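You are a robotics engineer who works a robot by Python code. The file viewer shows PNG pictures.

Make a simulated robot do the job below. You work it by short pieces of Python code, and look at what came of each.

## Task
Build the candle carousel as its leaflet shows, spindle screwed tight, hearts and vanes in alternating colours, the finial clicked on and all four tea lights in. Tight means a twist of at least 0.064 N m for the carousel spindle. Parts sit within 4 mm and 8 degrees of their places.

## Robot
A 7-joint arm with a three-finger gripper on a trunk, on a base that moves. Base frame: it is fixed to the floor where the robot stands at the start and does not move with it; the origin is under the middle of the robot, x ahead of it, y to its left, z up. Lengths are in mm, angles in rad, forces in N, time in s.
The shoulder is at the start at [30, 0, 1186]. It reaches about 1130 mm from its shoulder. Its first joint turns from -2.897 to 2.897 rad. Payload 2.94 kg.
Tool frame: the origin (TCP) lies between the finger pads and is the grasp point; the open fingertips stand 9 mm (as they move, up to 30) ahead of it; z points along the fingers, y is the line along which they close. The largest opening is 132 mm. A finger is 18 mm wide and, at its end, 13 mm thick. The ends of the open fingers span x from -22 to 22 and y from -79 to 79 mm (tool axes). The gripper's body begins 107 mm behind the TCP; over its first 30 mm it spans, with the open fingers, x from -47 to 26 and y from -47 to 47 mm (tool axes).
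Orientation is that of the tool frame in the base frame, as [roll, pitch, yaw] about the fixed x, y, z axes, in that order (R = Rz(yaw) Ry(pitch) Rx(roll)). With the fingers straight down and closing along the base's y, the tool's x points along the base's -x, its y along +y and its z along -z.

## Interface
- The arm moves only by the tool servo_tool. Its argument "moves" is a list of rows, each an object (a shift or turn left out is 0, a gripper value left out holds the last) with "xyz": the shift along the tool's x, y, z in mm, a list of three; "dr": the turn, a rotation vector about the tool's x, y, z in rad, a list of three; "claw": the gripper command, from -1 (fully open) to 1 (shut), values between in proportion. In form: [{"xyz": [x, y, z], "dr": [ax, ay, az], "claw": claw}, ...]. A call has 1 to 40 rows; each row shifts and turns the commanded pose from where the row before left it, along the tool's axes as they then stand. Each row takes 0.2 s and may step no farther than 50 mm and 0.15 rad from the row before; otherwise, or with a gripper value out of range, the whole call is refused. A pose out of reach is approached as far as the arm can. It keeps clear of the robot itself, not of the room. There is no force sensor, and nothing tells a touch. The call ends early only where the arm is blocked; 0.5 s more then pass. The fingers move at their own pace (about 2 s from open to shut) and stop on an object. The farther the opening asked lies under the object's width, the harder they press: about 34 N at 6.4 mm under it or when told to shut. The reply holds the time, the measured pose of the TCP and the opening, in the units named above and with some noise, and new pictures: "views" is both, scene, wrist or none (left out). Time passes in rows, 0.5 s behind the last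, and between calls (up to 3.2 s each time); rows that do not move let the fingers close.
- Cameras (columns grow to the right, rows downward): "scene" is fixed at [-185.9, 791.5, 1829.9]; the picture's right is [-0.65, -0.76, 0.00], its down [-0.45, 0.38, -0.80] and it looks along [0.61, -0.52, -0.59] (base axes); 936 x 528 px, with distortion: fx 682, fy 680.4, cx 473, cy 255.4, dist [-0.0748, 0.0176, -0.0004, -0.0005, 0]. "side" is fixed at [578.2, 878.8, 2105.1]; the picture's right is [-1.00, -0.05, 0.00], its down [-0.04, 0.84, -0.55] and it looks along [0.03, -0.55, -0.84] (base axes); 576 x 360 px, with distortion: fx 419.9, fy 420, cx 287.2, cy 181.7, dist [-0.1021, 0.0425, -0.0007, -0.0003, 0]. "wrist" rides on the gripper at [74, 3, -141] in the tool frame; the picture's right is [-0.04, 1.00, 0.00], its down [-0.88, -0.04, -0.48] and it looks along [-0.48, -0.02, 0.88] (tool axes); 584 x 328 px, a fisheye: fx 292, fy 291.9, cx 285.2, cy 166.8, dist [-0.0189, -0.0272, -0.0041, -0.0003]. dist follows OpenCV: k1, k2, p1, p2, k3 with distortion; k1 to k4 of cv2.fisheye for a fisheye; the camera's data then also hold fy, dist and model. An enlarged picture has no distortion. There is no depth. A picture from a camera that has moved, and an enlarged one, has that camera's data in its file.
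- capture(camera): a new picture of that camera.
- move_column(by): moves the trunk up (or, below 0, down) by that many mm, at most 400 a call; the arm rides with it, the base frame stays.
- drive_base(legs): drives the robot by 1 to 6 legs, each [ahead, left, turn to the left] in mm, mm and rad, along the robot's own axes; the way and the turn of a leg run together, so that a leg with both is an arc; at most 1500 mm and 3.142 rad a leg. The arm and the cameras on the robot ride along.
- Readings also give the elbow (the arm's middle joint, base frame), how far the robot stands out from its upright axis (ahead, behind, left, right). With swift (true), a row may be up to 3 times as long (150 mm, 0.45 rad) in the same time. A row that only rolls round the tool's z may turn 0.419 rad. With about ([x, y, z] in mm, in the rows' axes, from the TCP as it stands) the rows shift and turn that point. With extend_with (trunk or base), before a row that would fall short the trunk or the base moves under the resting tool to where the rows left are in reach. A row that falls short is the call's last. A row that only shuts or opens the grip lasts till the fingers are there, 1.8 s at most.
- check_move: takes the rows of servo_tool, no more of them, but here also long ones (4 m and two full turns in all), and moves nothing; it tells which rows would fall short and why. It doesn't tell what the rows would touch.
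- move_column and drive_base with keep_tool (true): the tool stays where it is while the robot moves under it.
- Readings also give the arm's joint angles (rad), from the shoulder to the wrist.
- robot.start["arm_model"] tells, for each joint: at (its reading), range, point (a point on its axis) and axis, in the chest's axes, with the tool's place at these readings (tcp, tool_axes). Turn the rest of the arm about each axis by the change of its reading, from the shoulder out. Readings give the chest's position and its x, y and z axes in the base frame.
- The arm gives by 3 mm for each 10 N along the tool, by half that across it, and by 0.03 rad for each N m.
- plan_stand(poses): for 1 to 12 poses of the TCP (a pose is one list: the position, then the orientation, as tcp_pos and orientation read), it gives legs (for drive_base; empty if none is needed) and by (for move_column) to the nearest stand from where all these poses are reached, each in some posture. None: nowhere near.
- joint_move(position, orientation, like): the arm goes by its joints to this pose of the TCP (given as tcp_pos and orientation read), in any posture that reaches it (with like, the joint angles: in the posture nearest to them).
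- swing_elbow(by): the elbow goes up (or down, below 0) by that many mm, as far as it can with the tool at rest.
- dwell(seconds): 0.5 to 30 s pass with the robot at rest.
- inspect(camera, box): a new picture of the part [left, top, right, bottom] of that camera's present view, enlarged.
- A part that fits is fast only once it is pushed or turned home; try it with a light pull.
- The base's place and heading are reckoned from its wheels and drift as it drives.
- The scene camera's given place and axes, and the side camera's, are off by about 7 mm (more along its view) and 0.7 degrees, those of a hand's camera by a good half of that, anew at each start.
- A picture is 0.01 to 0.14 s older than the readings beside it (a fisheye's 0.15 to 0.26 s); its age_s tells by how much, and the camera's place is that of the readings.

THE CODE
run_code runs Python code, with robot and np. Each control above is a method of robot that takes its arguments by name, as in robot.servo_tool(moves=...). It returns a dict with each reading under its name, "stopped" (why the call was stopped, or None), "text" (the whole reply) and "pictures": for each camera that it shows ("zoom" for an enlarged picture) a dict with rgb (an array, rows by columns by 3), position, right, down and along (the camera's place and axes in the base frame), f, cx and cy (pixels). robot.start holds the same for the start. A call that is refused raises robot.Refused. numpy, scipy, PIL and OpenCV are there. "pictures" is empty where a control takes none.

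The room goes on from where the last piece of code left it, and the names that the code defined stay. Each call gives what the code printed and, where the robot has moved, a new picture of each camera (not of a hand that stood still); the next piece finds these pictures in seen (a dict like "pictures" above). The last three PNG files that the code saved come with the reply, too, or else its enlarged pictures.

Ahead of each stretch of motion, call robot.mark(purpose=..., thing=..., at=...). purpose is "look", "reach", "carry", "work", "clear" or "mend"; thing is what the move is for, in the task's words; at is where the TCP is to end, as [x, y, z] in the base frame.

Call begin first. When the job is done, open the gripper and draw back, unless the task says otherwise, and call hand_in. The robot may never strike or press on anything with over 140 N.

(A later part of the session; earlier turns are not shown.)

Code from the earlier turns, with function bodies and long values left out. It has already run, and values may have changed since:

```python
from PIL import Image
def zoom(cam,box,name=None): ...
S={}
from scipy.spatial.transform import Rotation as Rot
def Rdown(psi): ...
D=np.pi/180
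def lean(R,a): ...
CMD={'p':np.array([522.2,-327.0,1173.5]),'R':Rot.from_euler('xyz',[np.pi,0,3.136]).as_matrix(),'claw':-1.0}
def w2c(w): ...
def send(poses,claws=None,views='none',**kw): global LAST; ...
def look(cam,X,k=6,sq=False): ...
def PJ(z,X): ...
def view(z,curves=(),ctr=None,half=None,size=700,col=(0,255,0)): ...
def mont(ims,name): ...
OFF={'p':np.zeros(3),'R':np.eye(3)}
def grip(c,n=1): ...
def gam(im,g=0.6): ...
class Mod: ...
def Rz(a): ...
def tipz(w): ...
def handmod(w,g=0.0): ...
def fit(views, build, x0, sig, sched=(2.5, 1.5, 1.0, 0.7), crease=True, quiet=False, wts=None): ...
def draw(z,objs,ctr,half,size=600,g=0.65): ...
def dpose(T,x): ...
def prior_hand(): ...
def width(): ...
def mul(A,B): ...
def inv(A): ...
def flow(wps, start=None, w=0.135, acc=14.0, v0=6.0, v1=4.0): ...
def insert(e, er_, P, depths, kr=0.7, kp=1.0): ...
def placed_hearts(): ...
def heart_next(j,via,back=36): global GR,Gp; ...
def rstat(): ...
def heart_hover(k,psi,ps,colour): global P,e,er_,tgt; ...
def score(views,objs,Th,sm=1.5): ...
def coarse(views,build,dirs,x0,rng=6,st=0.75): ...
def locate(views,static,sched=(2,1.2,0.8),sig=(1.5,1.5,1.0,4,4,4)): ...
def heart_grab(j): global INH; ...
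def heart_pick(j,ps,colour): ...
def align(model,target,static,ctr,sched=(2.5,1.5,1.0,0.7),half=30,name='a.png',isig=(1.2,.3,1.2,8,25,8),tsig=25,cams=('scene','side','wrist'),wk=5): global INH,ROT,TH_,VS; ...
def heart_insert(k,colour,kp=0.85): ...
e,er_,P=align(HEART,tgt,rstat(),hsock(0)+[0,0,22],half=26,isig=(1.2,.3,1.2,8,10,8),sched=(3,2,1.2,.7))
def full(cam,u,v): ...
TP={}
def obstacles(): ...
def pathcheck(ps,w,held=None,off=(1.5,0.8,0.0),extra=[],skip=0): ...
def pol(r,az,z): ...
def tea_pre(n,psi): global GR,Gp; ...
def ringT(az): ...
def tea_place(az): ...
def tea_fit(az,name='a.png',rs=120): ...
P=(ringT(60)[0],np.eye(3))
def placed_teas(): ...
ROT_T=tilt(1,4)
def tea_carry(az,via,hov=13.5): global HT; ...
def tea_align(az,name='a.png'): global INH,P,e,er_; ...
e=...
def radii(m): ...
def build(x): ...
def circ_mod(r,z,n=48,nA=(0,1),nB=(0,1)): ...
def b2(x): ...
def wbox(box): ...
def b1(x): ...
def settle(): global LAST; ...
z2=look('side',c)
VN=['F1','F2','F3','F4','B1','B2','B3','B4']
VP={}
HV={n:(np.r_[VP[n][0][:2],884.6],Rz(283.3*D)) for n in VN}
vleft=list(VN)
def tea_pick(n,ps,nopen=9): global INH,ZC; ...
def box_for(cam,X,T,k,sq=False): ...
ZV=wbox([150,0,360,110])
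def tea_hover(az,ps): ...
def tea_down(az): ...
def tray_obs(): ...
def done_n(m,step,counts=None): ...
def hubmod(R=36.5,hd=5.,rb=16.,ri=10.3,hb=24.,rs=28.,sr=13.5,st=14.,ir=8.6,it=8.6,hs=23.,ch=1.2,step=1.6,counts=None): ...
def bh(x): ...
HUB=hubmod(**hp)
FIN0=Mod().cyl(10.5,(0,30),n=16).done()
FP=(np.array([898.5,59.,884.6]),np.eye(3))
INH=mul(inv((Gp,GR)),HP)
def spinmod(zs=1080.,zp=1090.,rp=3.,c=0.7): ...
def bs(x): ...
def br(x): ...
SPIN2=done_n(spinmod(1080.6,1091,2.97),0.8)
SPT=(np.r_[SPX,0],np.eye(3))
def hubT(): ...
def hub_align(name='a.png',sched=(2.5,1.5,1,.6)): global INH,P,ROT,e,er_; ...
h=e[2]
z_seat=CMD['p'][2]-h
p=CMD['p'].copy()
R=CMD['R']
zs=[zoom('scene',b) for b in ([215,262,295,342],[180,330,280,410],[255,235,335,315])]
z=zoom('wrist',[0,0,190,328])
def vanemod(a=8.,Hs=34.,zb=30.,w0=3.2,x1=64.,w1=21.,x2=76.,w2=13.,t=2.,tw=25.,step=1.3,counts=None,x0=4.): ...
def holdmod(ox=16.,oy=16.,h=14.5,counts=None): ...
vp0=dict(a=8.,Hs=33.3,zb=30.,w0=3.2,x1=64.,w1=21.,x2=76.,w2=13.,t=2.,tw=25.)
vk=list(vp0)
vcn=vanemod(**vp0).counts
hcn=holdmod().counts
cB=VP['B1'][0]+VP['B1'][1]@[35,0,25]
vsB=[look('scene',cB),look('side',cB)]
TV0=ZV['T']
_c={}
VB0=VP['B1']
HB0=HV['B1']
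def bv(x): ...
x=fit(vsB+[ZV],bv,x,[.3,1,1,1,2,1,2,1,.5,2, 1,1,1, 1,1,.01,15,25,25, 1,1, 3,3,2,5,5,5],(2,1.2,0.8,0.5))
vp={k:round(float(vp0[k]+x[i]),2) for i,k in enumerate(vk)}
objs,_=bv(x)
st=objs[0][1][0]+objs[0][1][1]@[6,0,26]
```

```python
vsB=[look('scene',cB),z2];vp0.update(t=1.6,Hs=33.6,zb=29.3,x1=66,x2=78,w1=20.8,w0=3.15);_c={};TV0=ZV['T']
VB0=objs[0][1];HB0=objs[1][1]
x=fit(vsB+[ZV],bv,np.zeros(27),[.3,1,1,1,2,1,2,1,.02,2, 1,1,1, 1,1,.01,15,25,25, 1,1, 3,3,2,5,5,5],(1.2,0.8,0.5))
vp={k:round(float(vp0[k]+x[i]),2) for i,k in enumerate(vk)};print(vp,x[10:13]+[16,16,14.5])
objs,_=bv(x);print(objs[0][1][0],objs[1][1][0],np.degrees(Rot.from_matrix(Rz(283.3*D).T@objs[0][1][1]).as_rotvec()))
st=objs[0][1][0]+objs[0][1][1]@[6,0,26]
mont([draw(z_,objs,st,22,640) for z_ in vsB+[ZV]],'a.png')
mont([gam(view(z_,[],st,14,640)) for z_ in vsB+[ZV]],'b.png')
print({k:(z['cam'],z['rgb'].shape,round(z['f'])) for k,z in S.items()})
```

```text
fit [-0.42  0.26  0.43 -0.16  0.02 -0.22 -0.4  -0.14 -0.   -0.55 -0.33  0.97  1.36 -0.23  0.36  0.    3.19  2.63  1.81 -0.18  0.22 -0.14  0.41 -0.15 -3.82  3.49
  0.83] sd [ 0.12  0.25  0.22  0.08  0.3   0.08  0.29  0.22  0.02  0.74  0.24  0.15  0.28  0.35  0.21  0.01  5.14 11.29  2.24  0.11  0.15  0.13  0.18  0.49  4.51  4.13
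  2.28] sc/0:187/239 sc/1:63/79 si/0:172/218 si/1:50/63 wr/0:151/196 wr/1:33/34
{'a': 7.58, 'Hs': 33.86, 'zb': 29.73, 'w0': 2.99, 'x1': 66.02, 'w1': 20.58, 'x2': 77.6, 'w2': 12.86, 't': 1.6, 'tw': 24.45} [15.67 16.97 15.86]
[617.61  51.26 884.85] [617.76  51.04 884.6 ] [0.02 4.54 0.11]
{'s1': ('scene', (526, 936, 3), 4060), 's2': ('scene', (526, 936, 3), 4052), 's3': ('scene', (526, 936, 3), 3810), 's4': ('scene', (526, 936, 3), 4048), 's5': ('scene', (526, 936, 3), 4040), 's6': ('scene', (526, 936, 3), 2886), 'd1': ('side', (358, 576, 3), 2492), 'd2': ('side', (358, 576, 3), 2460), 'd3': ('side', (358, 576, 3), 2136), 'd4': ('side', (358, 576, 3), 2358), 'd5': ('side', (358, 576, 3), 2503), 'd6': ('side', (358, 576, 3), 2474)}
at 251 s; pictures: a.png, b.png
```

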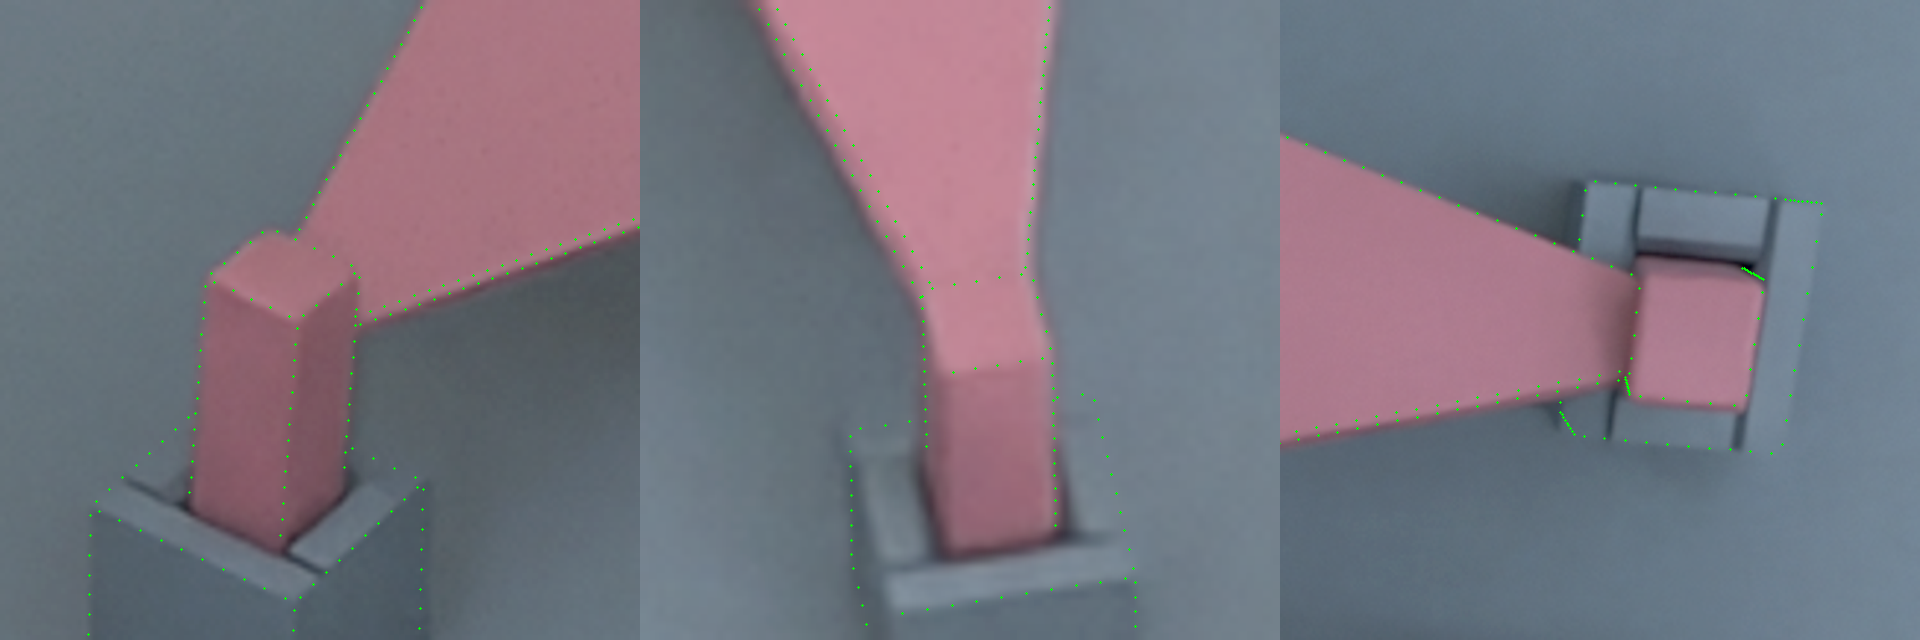

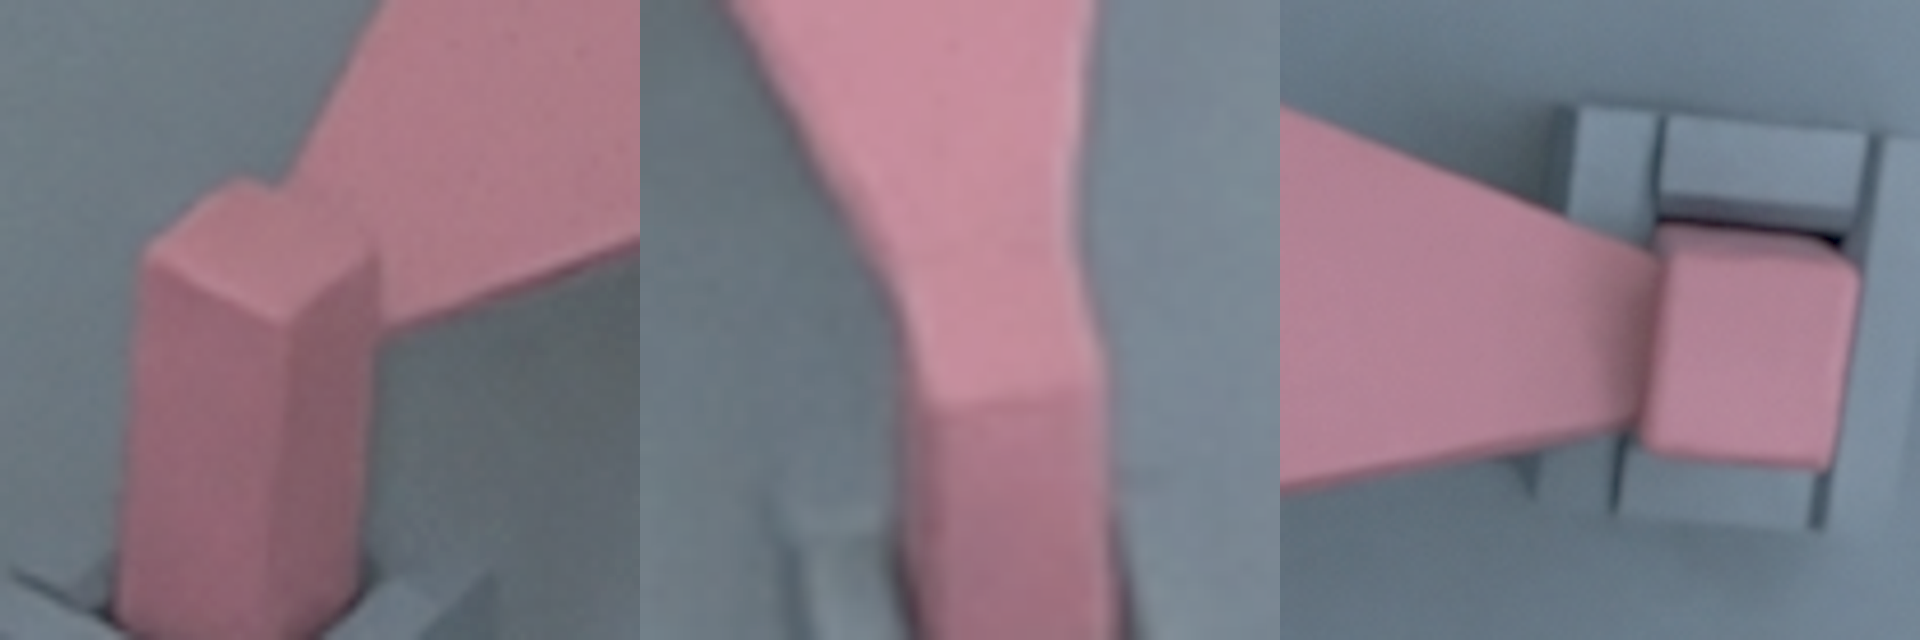

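```python
vp=dict(a=7.9,Hs=33.95,zb=29.85,w0=3.05,x1=66.,w1=20.7,x2=77.8,w2=12.9,t=1.2,tw=24.7);VANE=vanemod(**vp,step=1.6);HOLD=holdmod(15.7,16.9,15.9)
Rv=Rz(283.3*D)@Rot.from_rotvec([0,4.5*D,0]).as_matrix();dB=np.array([617.65,51.2,884.85])-VP['B1'][0]
for n in VN: VP[n]=(np.r_[(VP[n][0]+dB)[:2],884.85],Rv);HV[n]=(np.r_[VP[n][0][:2]+[0.1,-0.2],884.6],Rz(283.3*D))
def inview(z,X,m=10):
    u,v=PJ(z,X)[0];return m<u<z['rgb'].shape[1]-m and m<v<z['rgb'].shape[0]-m
for n in VN:
    cB=VP[n][0]+VP[n][1]@[35,0,25];vs=[look('scene',cB)]+[z for z in [z2]+[S[k] for k in S if k[0]=='d'] if inview(z,VP[n][0]+[0,0,20],25)][:1]
    V0,H0=VP[n],HV[n]
    def b(x): return [(VANE,dpose(V0,np.r_[x[:2],0,x[2:5]]),1),(HOLD,dpose(H0,np.r_[x[:2]+x[5:7],0,0,0,0]),1)],None
    x=fit(vs,b,np.zeros(7),[1.5,1.5,12,12,15,.2,.2],(1.5,1,.6));o=b(x)[0];VP[n],HV[n]=o[0][1],o[1][1]
HUBP=[hubT()[0]+[0,0,-0.3],hubT()[1]]
SX,DG=5.0,4.8
def vgrasp(V,d=DG,sx=SX):
    R=lean(V[1]@np.diag([1.,-1,-1]),1.0*D);return V[0]+V[1]@[0,0,34-d]-R@[sx,-0.2,tipz(7.2)],R
def sockT(az):
    y=np.arctan2(HUBP[1][1,0],HUBP[1][0,0]);k=round((az*D-y)/(np.pi/4));Rk=HUBP[1]@Rz(k*np.pi/4);return HUBP[0]+Rk@[28.45,0,6.0],Rk
VPL={}
def top_obs(): return [('hub',HUB,HUBP),('spin2',SPIN2,SPT)]+[('v%d'%a,VANE,VPL[a]) for a in VPL]
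def low_obs(): return placed_hearts()+placed_teas()+[('vane'+n,VANE,VP[n]) for n in vleft]+[('fin',FIN0,FP)]
Gp,GR=vgrasp(VP['F1']);OV=np.array([2.3,-0.7,0.2]);pre=Gp-OV+GR@[0,0,-10];Rp=ROT_T.T@GR
p0=np.r_[CMD['p'][:2],z_seat-0.8];R0c=CMD['R']
ps=flow([(p0+[0,0,50],R0c,30,28),(pol(150,258,1105),Rp,70,44),(pre+[0,0,45],Rp,35,44),(pre,Rp,0,14)],start=(p0,R0c))
ws=[84]*6+[20]*(len(ps)-6)
pathcheck(ps,ws,extra=low_obs()+top_obs(),off=(3,-.7,0));print([np.round(p[0]) for p in ps])
```

```text
fit [ 0.19  0.06  0.73  1.6   0.74  0.1  -0.02] sd [0.15 0.1  2.37 5.2  2.   0.15 0.14] sc/0:154/201 sc/1:69/84 si/0:153/199 si/1:57/87
  fit [ 0.1  -0.11  0.87  3.53 -0.31  0.05  0.04] sd [0.16 0.12 2.85 5.43 2.33 0.16 0.14] sc/0:170/201 sc/1:70/85 si/0:88/120 si/1:68/87
  fit [ 0.7  -0.17 -1.08  5.    0.23  0.13 -0.09] sd [0.16 0.12 2.48 5.11 2.18 0.15 0.15] sc/0:162/200 sc/1:73/86 si/0:161/198 si/1:78/87
  fit [ 0.08  0.45 -1.65  7.59 -0.74  0.03 -0.05] sd [0.16 0.13 2.45 5.18 2.2  0.15 0.16] sc/0:178/224 sc/1:71/86 si/0:151/198 si/1:69/87
  fit [-0.09  0.14  0.79  2.67  0.08  0.11 -0.03] sd [0.16 0.1  2.46 5.23 2.05 0.15 0.13] sc/0:154/201 sc/1:73/84 si/0:146/183 si/1:53/67
  fit [-0.06  0.07 -0.19  3.3   0.32  0.08 -0.05] sd [0.17 0.12 2.72 5.53 2.38 0.16 0.14] sc/0:152/201 sc/1:67/84 si/0:81/129 si/1:45/67
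  fit [ 0.13 -0.14  0.1   5.4   3.09  0.06 -0.06] sd [0.16 0.12 2.49 5.36 2.24 0.16 0.15] sc/0:154/200 sc/1:68/85 si/0:133/182 si/1:49/67
  fit [-0.03  0.61  1.19  5.   -0.45 -0.01 -0.  ] sd [0.17 0.14 2.69 5.48 2.4  0.16 0.16] sc/0:163/200 sc/1:64/85 si/0:134/182 si/1:47/67
  clearance {'rotor': (27.0, 2), 'spindle': (23.7, 3), 'vaneF1': (5.4, 13), 'vaneB1': (24.4, 13), 'hub': (5.4, 0), 'spin2': (24.3, 3)} rows 14
[array([ 630.,  260., 1095.]), array([ 630.,  258., 1119.]), array([ 625.,  234., 1128.]), array([ 618.,  196., 1121.]), array([ 610.,  156., 1112.]), array([ 599.,  118., 1094.]), array([ 586.,   88., 1068.]), array([ 573.,   65., 1037.]), array([ 563.,   51., 1014.]), array([ 559.,   44., 1000.]), array([556.,  40., 987.]), array([555.,  38., 974.]), array([555.,  38., 960.]), array([555.,  38., 951.])]
at 251 s; pictures: 755_zoom.png, 756_zoom.png, 757_zoom.png
```

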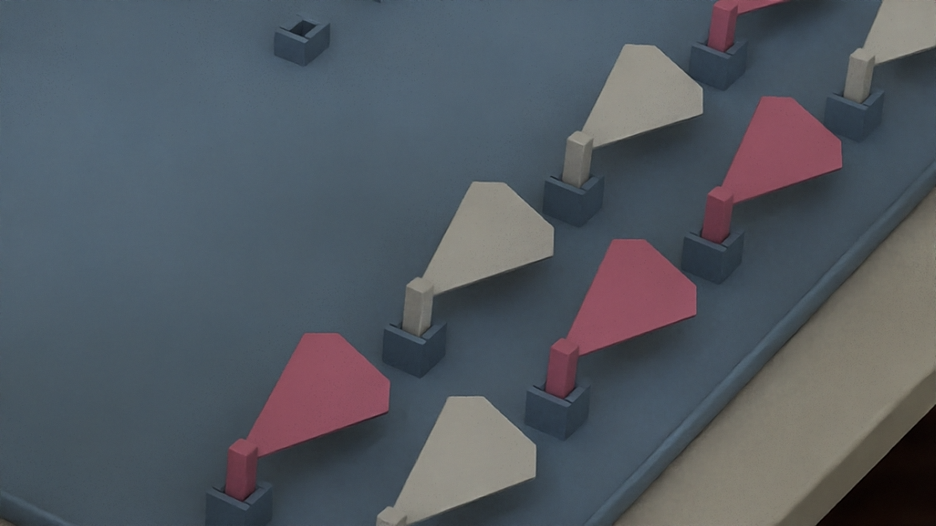

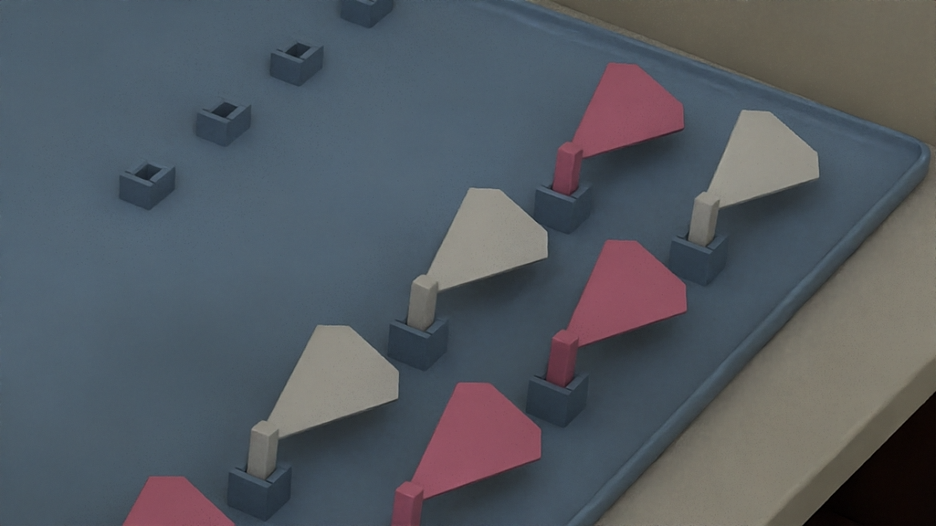

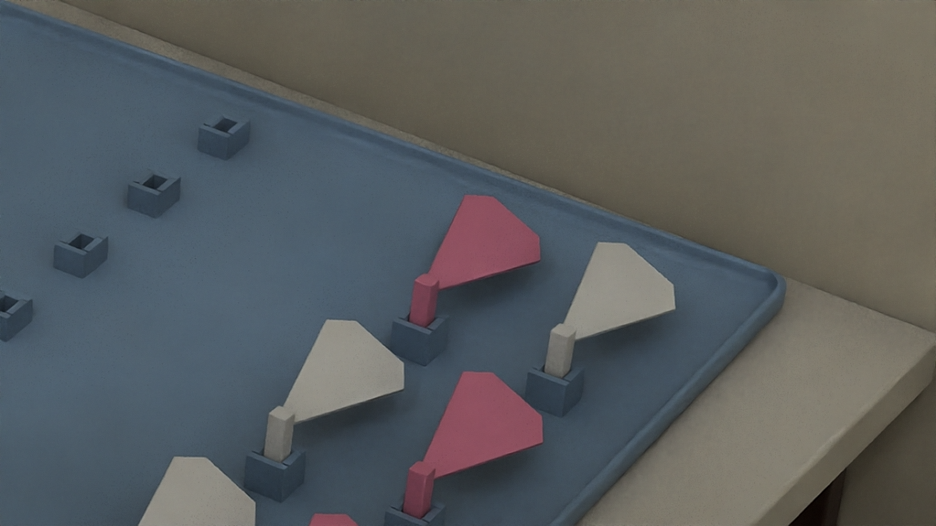

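```python
p=CMD['p'].copy();R=CMD['R']
send([(np.r_[p[:2],z_seat+d],R) for d in (0,-4,-7.5,-7.5,-3.5,-0.8)])
robot.mark(purpose='clear',thing='hub',at=list(CMD['p']+[0,0,40]))
grip(w2c(84))
robot.mark(purpose='reach',thing='white vane',at=list(Gp))
send(ps,[None]*5+[w2c(20)]*(len(ps)-5));settle()
def vane_look(n,name='a.png',half=24):
    # where the hand stands over vane n on the tray
    global VS
    st=VP[n][0]+VP[n][1]@[0,0,30];T0_=prior_hand();hm=handmod(width(),0.8)
    vs=[look('wrist',st+VP[n][1]@[28,0,0],2.4),look('scene',st),look('side',st)];VS=vs
    def build(x):
        T=dpose(T0_,x[:6]);return [(VANE,VP[k],1) for k in vleft]+[(HOLD,HV[k],1) for k in VN]+[(hm,T,0)],T
    x=coarse(vs[:1],build,np.eye(6)[:2],np.zeros(6),rng=5.25);x=fit(vs[:1],build,x,[1.5,1.5,1.2,4,4,4],(2,1.2,.7));objs,T=build(x)
    OFF['p']=T[0]-CMD['p'];OFF['R']=T[1]@CMD['R'].T
    s=T[1].T@(VP[n][0]+VP[n][1]@[0,0,34]-T[0])
    print('  off',OFF['p'],1000*Rot.from_matrix(OFF['R']).as_rotvec(),'| stem top in tool',s,'tip',round(tipz(width()),1))
    hv=handmod(width()).done(2.0)
    mont([draw(z_,objs[:-1]+[(hv,T,1)],st,half,640) for z_ in vs],name);return T,s
T,s=vane_look('F1')
```

```text
t 252.6 cmd [ 629.87  259.54 1083.03] err [4.03 2.26 0.37] rot err mrad [1.22 2.24 6.96] w 71.3 q [-0.52 -0.01  0.4   1.58  0.    1.17 -1.32]  
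t 253.5 cmd [ 629.87  259.54 1083.03] err [4.43 2.66 0.77] rot err mrad [0.69 4.17 6.96] w 84.3 q [-0.52 -0.01  0.4   1.57  0.    1.17 -1.32]  
t 256.6 cmd [554.85  38.1  950.87] err [ 3.25 -0.2  -0.47] rot err mrad [-5.29  3.73  5.07] w 20.0 q [-0.07 -0.27  0.6   2.    0.08  0.83 -1.8 ]  
  coarse 0.95 (np.float64(-0.75), np.float64(0.0))
  fit [-0.96 -0.91  0.5   2.99 -4.67  0.94] sd [0.13 0.17 0.21 3.18 2.58 1.02] wr/0:152/201 wr/4:105/135 wr/8:34/52 wr/12:47/59
  off [ 2.98 -0.34  0.85] [-0.25 -2.73  5.67] | stem top in tool [ 5.22  0.76 32.72] tip 28.4
at 257 s; pictures: scene, wrist, side, a.png
```

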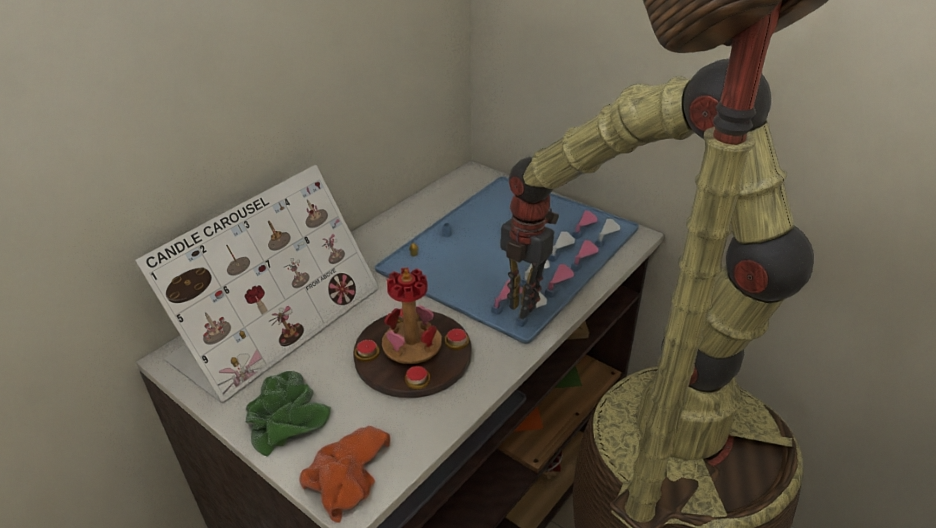

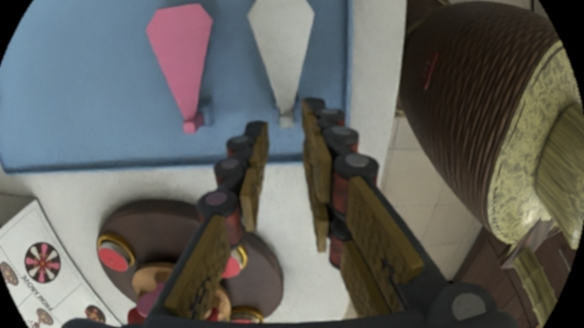

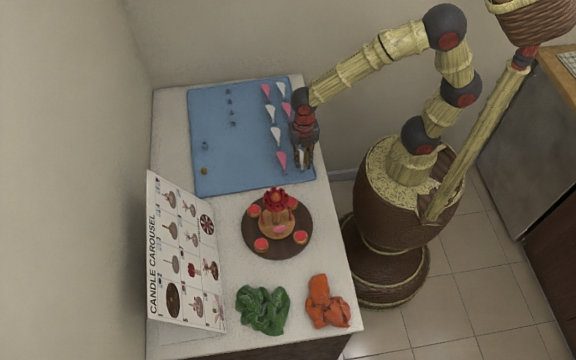

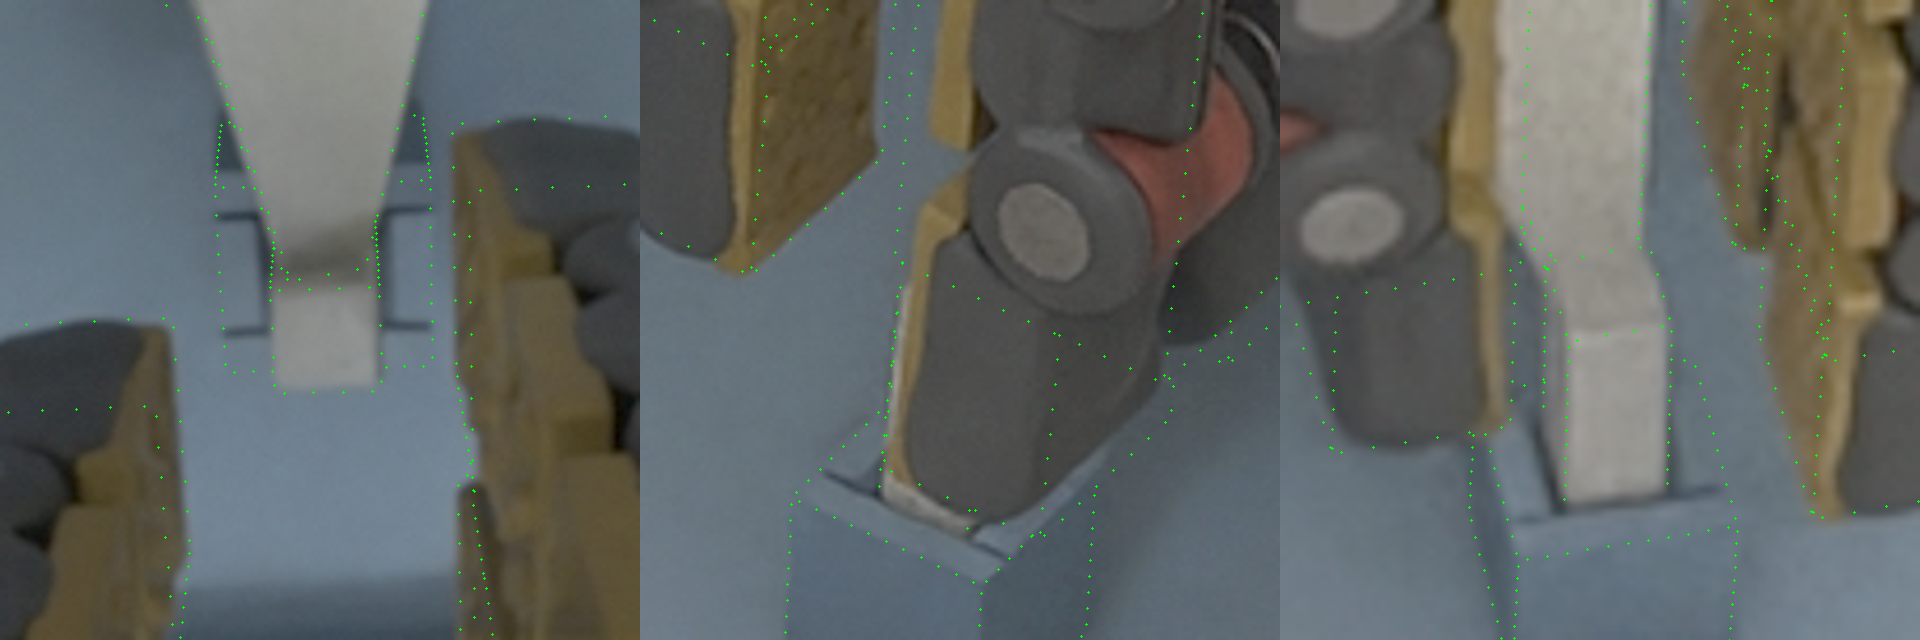

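```python
def fithub(name=None,extra=[]):
    global HUBP
    c=HUBP[0]+[0,0,18];vs=[look('scene',c),look('side',c)];H0=HUBP
    def b(x): return [(HUB,dpose(H0,x),1),(SPIN2,SPT,0)]+[(VANE,VPL[a],0) for a in VPL]+extra,None
    x=fit(vs,b,np.zeros(6),[.7,.7,.4,6,6,40],(2.5,1.5,1,.6));o=b(x)[0];HUBP=list(o[0][1])
    print('  hub',HUBP[0],'yaw',round(np.degrees(np.arctan2(HUBP[1][1,0],HUBP[1][0,0])),2),'axis',1000*HUBP[1][:2,2])
    if name: mont([draw(z_,o,c,50,640) for z_ in vs],name)
fithub()
def step_to(T,s,fr=(0.45,0.85,1.0),kp=1.0):
    d=s-np.array([SX,-0.2,tipz(7.2)-DG]);p0=CMD['p'].copy();R=CMD['R']
    lat=T[1]@np.r_[d[:2],0]*kp;ax=T[1]@np.r_[0,0,d[2]]
    send([(p0+lat*min(1,f*1.6)+ax*f,R) for f in fr]);settle()
step_to(T,s)
T,s=vane_look('F1')
```

```text
fit [-0.    0.46  0.01  0.56  0.38  1.2 ] sd [0.05 0.05 0.06 1.81 1.81 1.22] sc/0:655/697 si/0:684/738
  hub [ 634.17  258.09 1046.29] yaw 15.31 axis [ 0.38 -0.56]
t 258.2 cmd [553.87  38.28 940.22] err [3.83 1.42 0.38] rot err mrad [-4.82  1.79  4.95] w 20.0 q [-0.07 -0.26  0.61  2.    0.08  0.8  -1.8 ]  
  coarse 0.93 (np.float64(-0.75), np.float64(-0.75))
  fit [-0.5  -1.32 -0.41  3.61 -5.03  0.76] sd [0.1  0.13 0.2  3.14 2.58 1.02] wr/0:154/200 wr/4:94/125 wr/8:39/52 wr/12:42/59
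  off [ 3.42 -0.08 -0.15] [-0.64 -3.27  5.92] | stem top in tool [ 5.08  0.3  21.07] tip 28.4
at 259 s; pictures: scene, wrist, side, a.png
```

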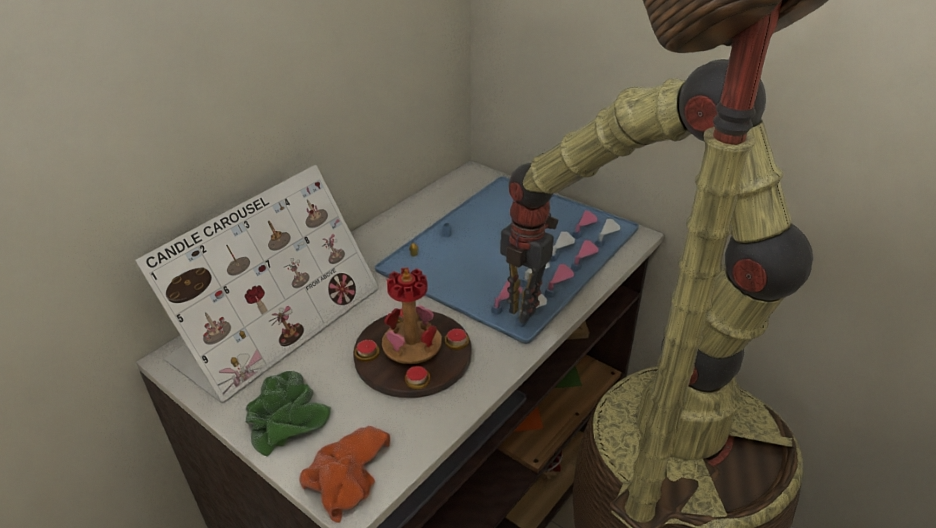

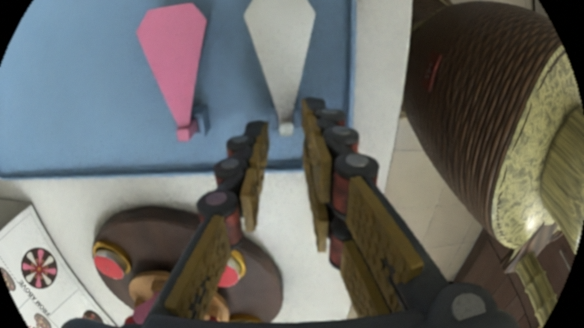

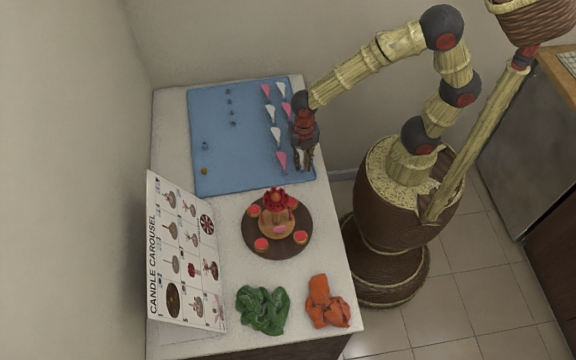

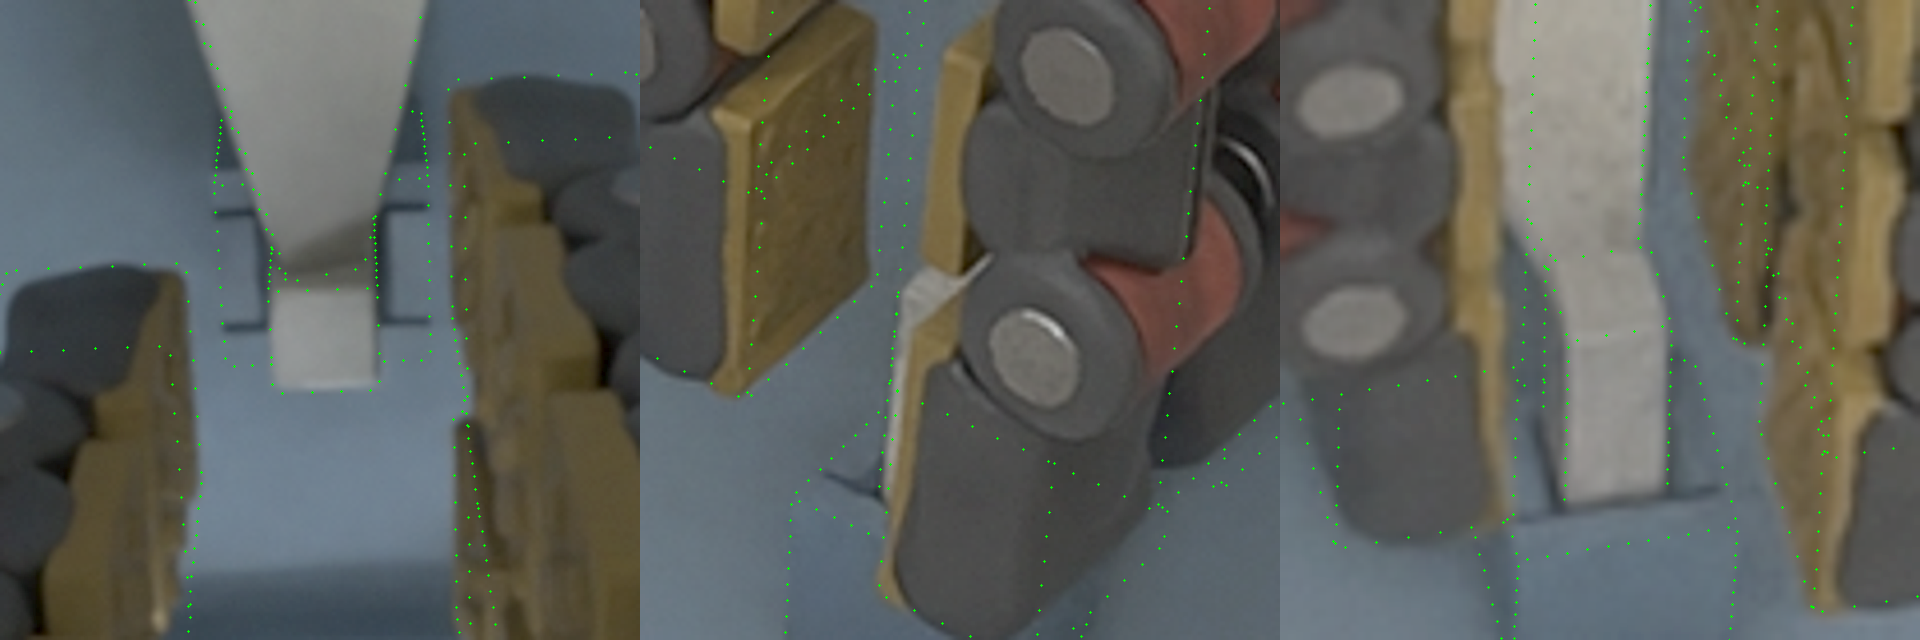

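```python
def vane_close(n,T,s):
    global INH
    d=s-np.array([SX,-0.2,tipz(7.2)-DG]);p=CMD['p']+T[1]@(d*[0.8,0.8,0.8]);R=CMD['R']
    if np.abs(d).max()>0.6: send([(p,R),(p,R)],[None,w2c(1.4)])
    else: grip(w2c(1.4))
def vane_held(n,name='a.png'):
    global INH,VS
    st=VP[n][0]+VP[n][1]@[0,0,30];T0_=prior_hand();hm=handmod(width(),0.8)
    vs=[look('wrist',st+VP[n][1]@[28,0,0],2.4),look('scene',st),look('side',st)];VS=vs;V0=(VP[n][0]+VP[n][1]@[0,0,30],VP[n][1]);dn=(np.array([0,0,-30.]),np.eye(3))
    def build(x):
        T=dpose(T0_,x[:6]);return [(VANE,mul(dpose(V0,x[6:12]),dn),1)]+[(VANE,VP[k],1) for k in vleft if k!=n]+[(HOLD,HV[k],1) for k in VN]+[(hm,T,0)],T
    x=np.zeros(12);x[:3]=OFF['p']+CMD['p']-T0_[0];x[3:6]=1000*Rot.from_matrix(OFF['R']@CMD['R']@T0_[1].T).as_rotvec()
    x=fit(vs,build,x,[1,1,1,3,3,3,.8,.8,.4,25,25,25],(2.5,1.5,1,.6));objs,T=build(x);INH=mul(inv(T),objs[0][1])
    OFF['p']=T[0]-CMD['p'];OFF['R']=T[1]@CMD['R'].T
    print('  stem top in tool',INH[0]+INH[1]@[0,0,34],'turn in hand (deg)',np.degrees(Rot.from_matrix(INH[1]@np.diag([1.,-1,-1])).as_rotvec()),'w',width())
    mont([draw(z_,objs,st,24,640) for z_ in vs],name)
vane_close('F1',T,s);vane_held('F1')
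```

```text
t 259.9 cmd [553.5   38.07 941.02] err [3.3  1.03 0.28] rot err mrad [-6.26  3.5   5.06] w 8.1 q [-0.07 -0.26  0.61  2.    0.08  0.8  -1.8 ]  
  fit [-0.05 -1.54 -0.37  6.   -5.92  0.97  0.28 -0.08 -0.14 -3.77  7.28 -1.56] sd [0.12 0.18 0.23 2.75 2.49 1.62 0.11 0.16 0.3  5.2  9.21 2.42] wr/0:130/182 wr/4:107/125 wr/8:10/16 wr/12:40/59 sc/0:36/51 sc/1:140/169 sc/4:97/120 sc/5:19/21 sc/8:44/51 sc/9:67/85 sc/10:20/21 sc/12:73/84 si/0:27/33 si/4:139/183 si/5:51/81 si/8:39/50 si/12:54/67 si/13:54/67
  stem top in tool [ 4.66 -0.37 21.79] turn in hand (deg) [-0.8  -1.01  0.5 ] w 8.1
at 260 s; pictures: scene, wrist, side, a.png
```

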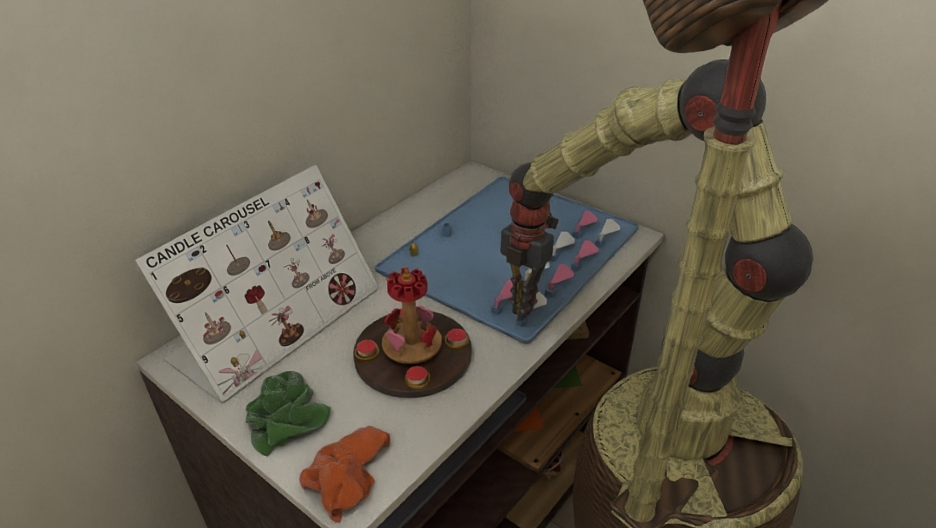

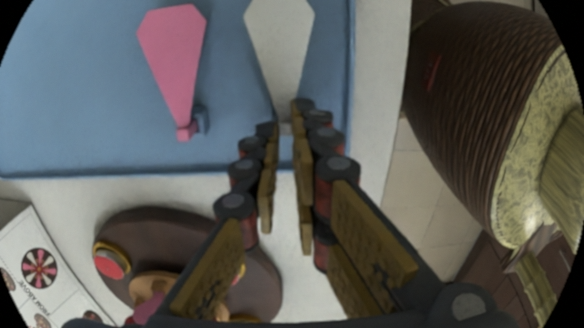

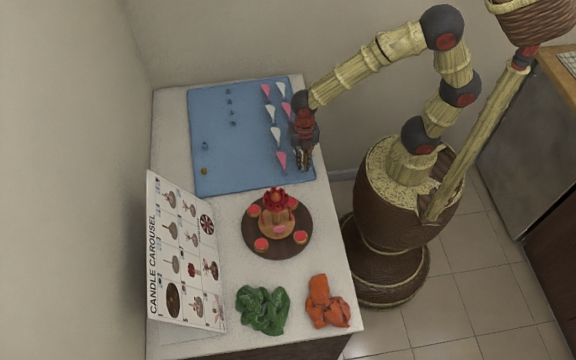

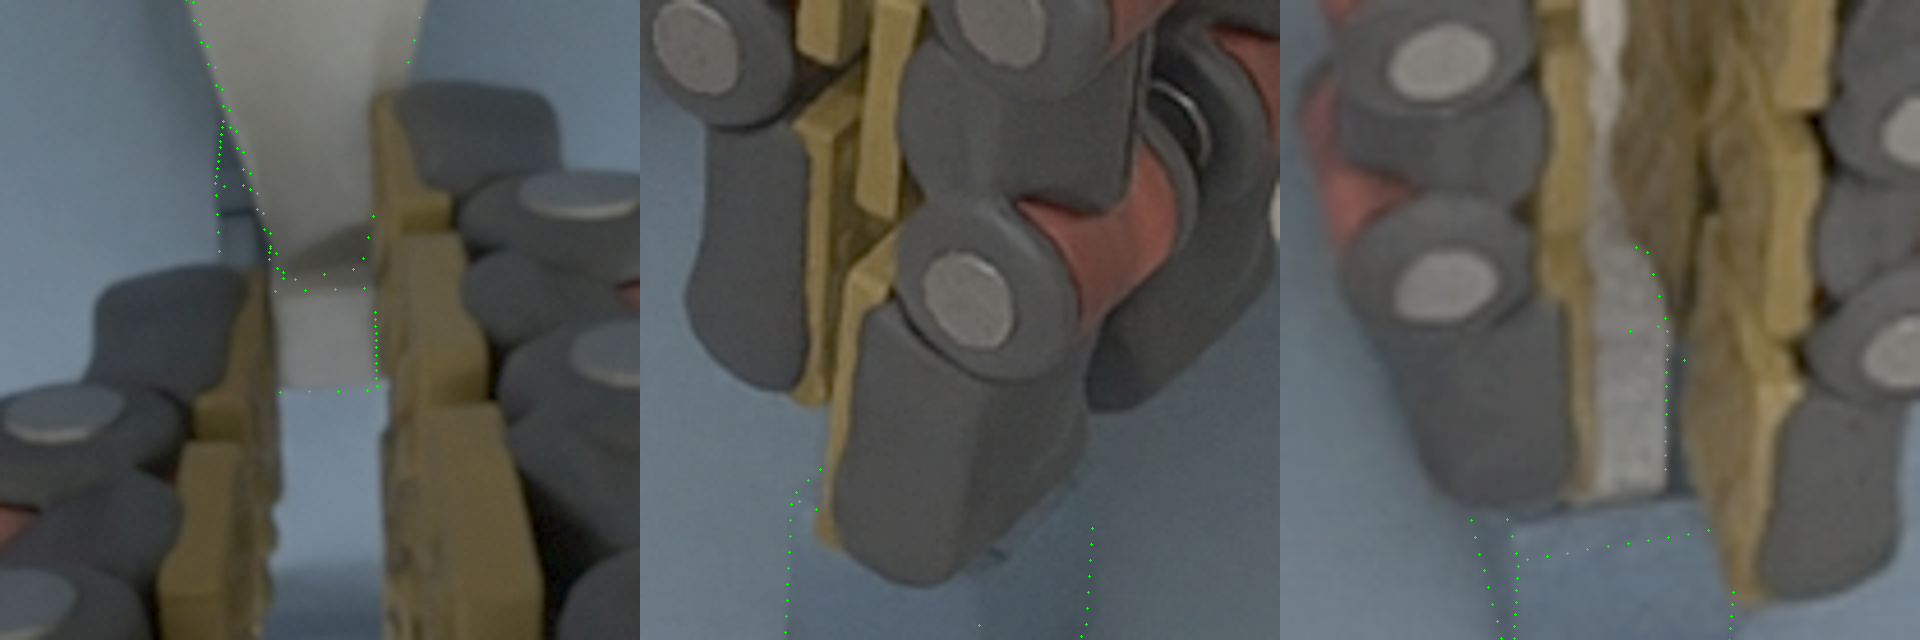

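```python
OH=np.array([3.8,-0.6,-0.3]);ROH=Rot.from_rotvec([0.001,0.004,0.005]).as_matrix()
def slerp(R0,R1,t): return R0@Rot.from_rotvec(t*Rot.from_matrix(R0.T@R1).as_rotvec()).as_matrix()
def vane_target(az):
    Tg=mul(sockT(az),inv(INH));return Tg,Tg[0]-OH,ROH.T@Tg[1]
Tg,tg,Rt=vane_target(285);p0=CMD['p'].copy();R0c=CMD['R'].copy()
ps=flow([(p0+[0,0,34],R0c,8,13),(np.r_[p0[:2]+[4,14],1090],slerp(R0c,Rt,.6),70,42),(np.r_[pol(120,268,0)[:2],tg[2]+58],Rt,45,42),(tg+[0,0,58],Rt,16,32),(tg+[0,0,24],Rt,0,11)],v0=4)
vleft.remove('F1')
pathcheck(ps,8,held=(VANE,INH),extra=low_obs()+top_obs(),off=OH,skip=2);print([np.round(p[0]) for p in ps])
robot.mark(purpose='carry',thing='white vane',at=list(Tg[0]))
def inhand(name='a.png'):
    global INH
    T=prior_hand();Q=mul(T,INH);c=Q[0]+Q[1]@[25,0,28];z=look('wrist',c,2.4);z['T']=T;I0=mul(INH,(np.array([0,0,31.]),np.eye(3)));hm=handmod(width(),0.8)
    def b(x): return [(VANE,mul(T,mul(dpose(I0,x),(np.array([0,0,-31.]),np.eye(3)))),1),(hm,T,0)],T
    x=fit([z],b,np.zeros(6),[.5,.4,.5,20,40,30],(3,2,1,.6));o=b(x)[0];INH=mul(inv(T),o[0][1])
    print('  stem top in tool',INH[0]+INH[1]@[0,0,34],'turn in hand (deg)',np.degrees(Rot.from_matrix(INH[1]@np.diag([1.,-1,-1])).as_rotvec()),'w',width())
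    mont([draw(z,o,c,55,640)]+[draw(look(k,c),o,c,55,640) for k in ('scene','side')],name);return x
send(ps[:4]);x=inhand()
```

```text
clearance {'rotor': (23.8, 14), 'spindle': (12.8, 16), 'vaneF2': (32.7, 0), 'vaneB1': (27.0, 0), 'hub': (25.1, 14), 'spin2': (13.3, 16)} rows 17
[array([554.,  38., 950.]), array([554.,  38., 963.]), array([554.,  38., 975.]), array([554.,  40., 991.]), array([ 555.,   43., 1019.]), array([ 558.,   50., 1058.]), array([ 569.,   66., 1093.]), array([ 588.,   88., 1121.]), array([ 609.,  114., 1144.]), array([ 624.,  141., 1160.]), array([ 631.,  171., 1166.]), array([ 634.,  201., 1166.]), array([ 635.,  223., 1166.]), array([ 636.,  233., 1161.]), array([ 636.,  236., 1151.]), array([ 636.,  236., 1141.]), array([ 636.,  236., 1132.])]
t 261.7 cmd [554.06  40.01 990.92] err [ 5.94  0.79 -0.82] rot err mrad [-0.21  6.34  1.94] w 8.1 q [-0.07 -0.29  0.55  1.98  0.07  0.92 -1.78]  
  fit [-0.11  0.09 -0.05  3.15 10.91 -4.98] sd [ 0.11  0.1   0.39 12.99 12.54  2.13] wr/0:141/191
  stem top in tool [ 4.52 -0.27 21.74] turn in hand (deg) [-0.61 -0.38  0.22] w 8.1
at 262 s; pictures: scene, wrist, side, a.png
```

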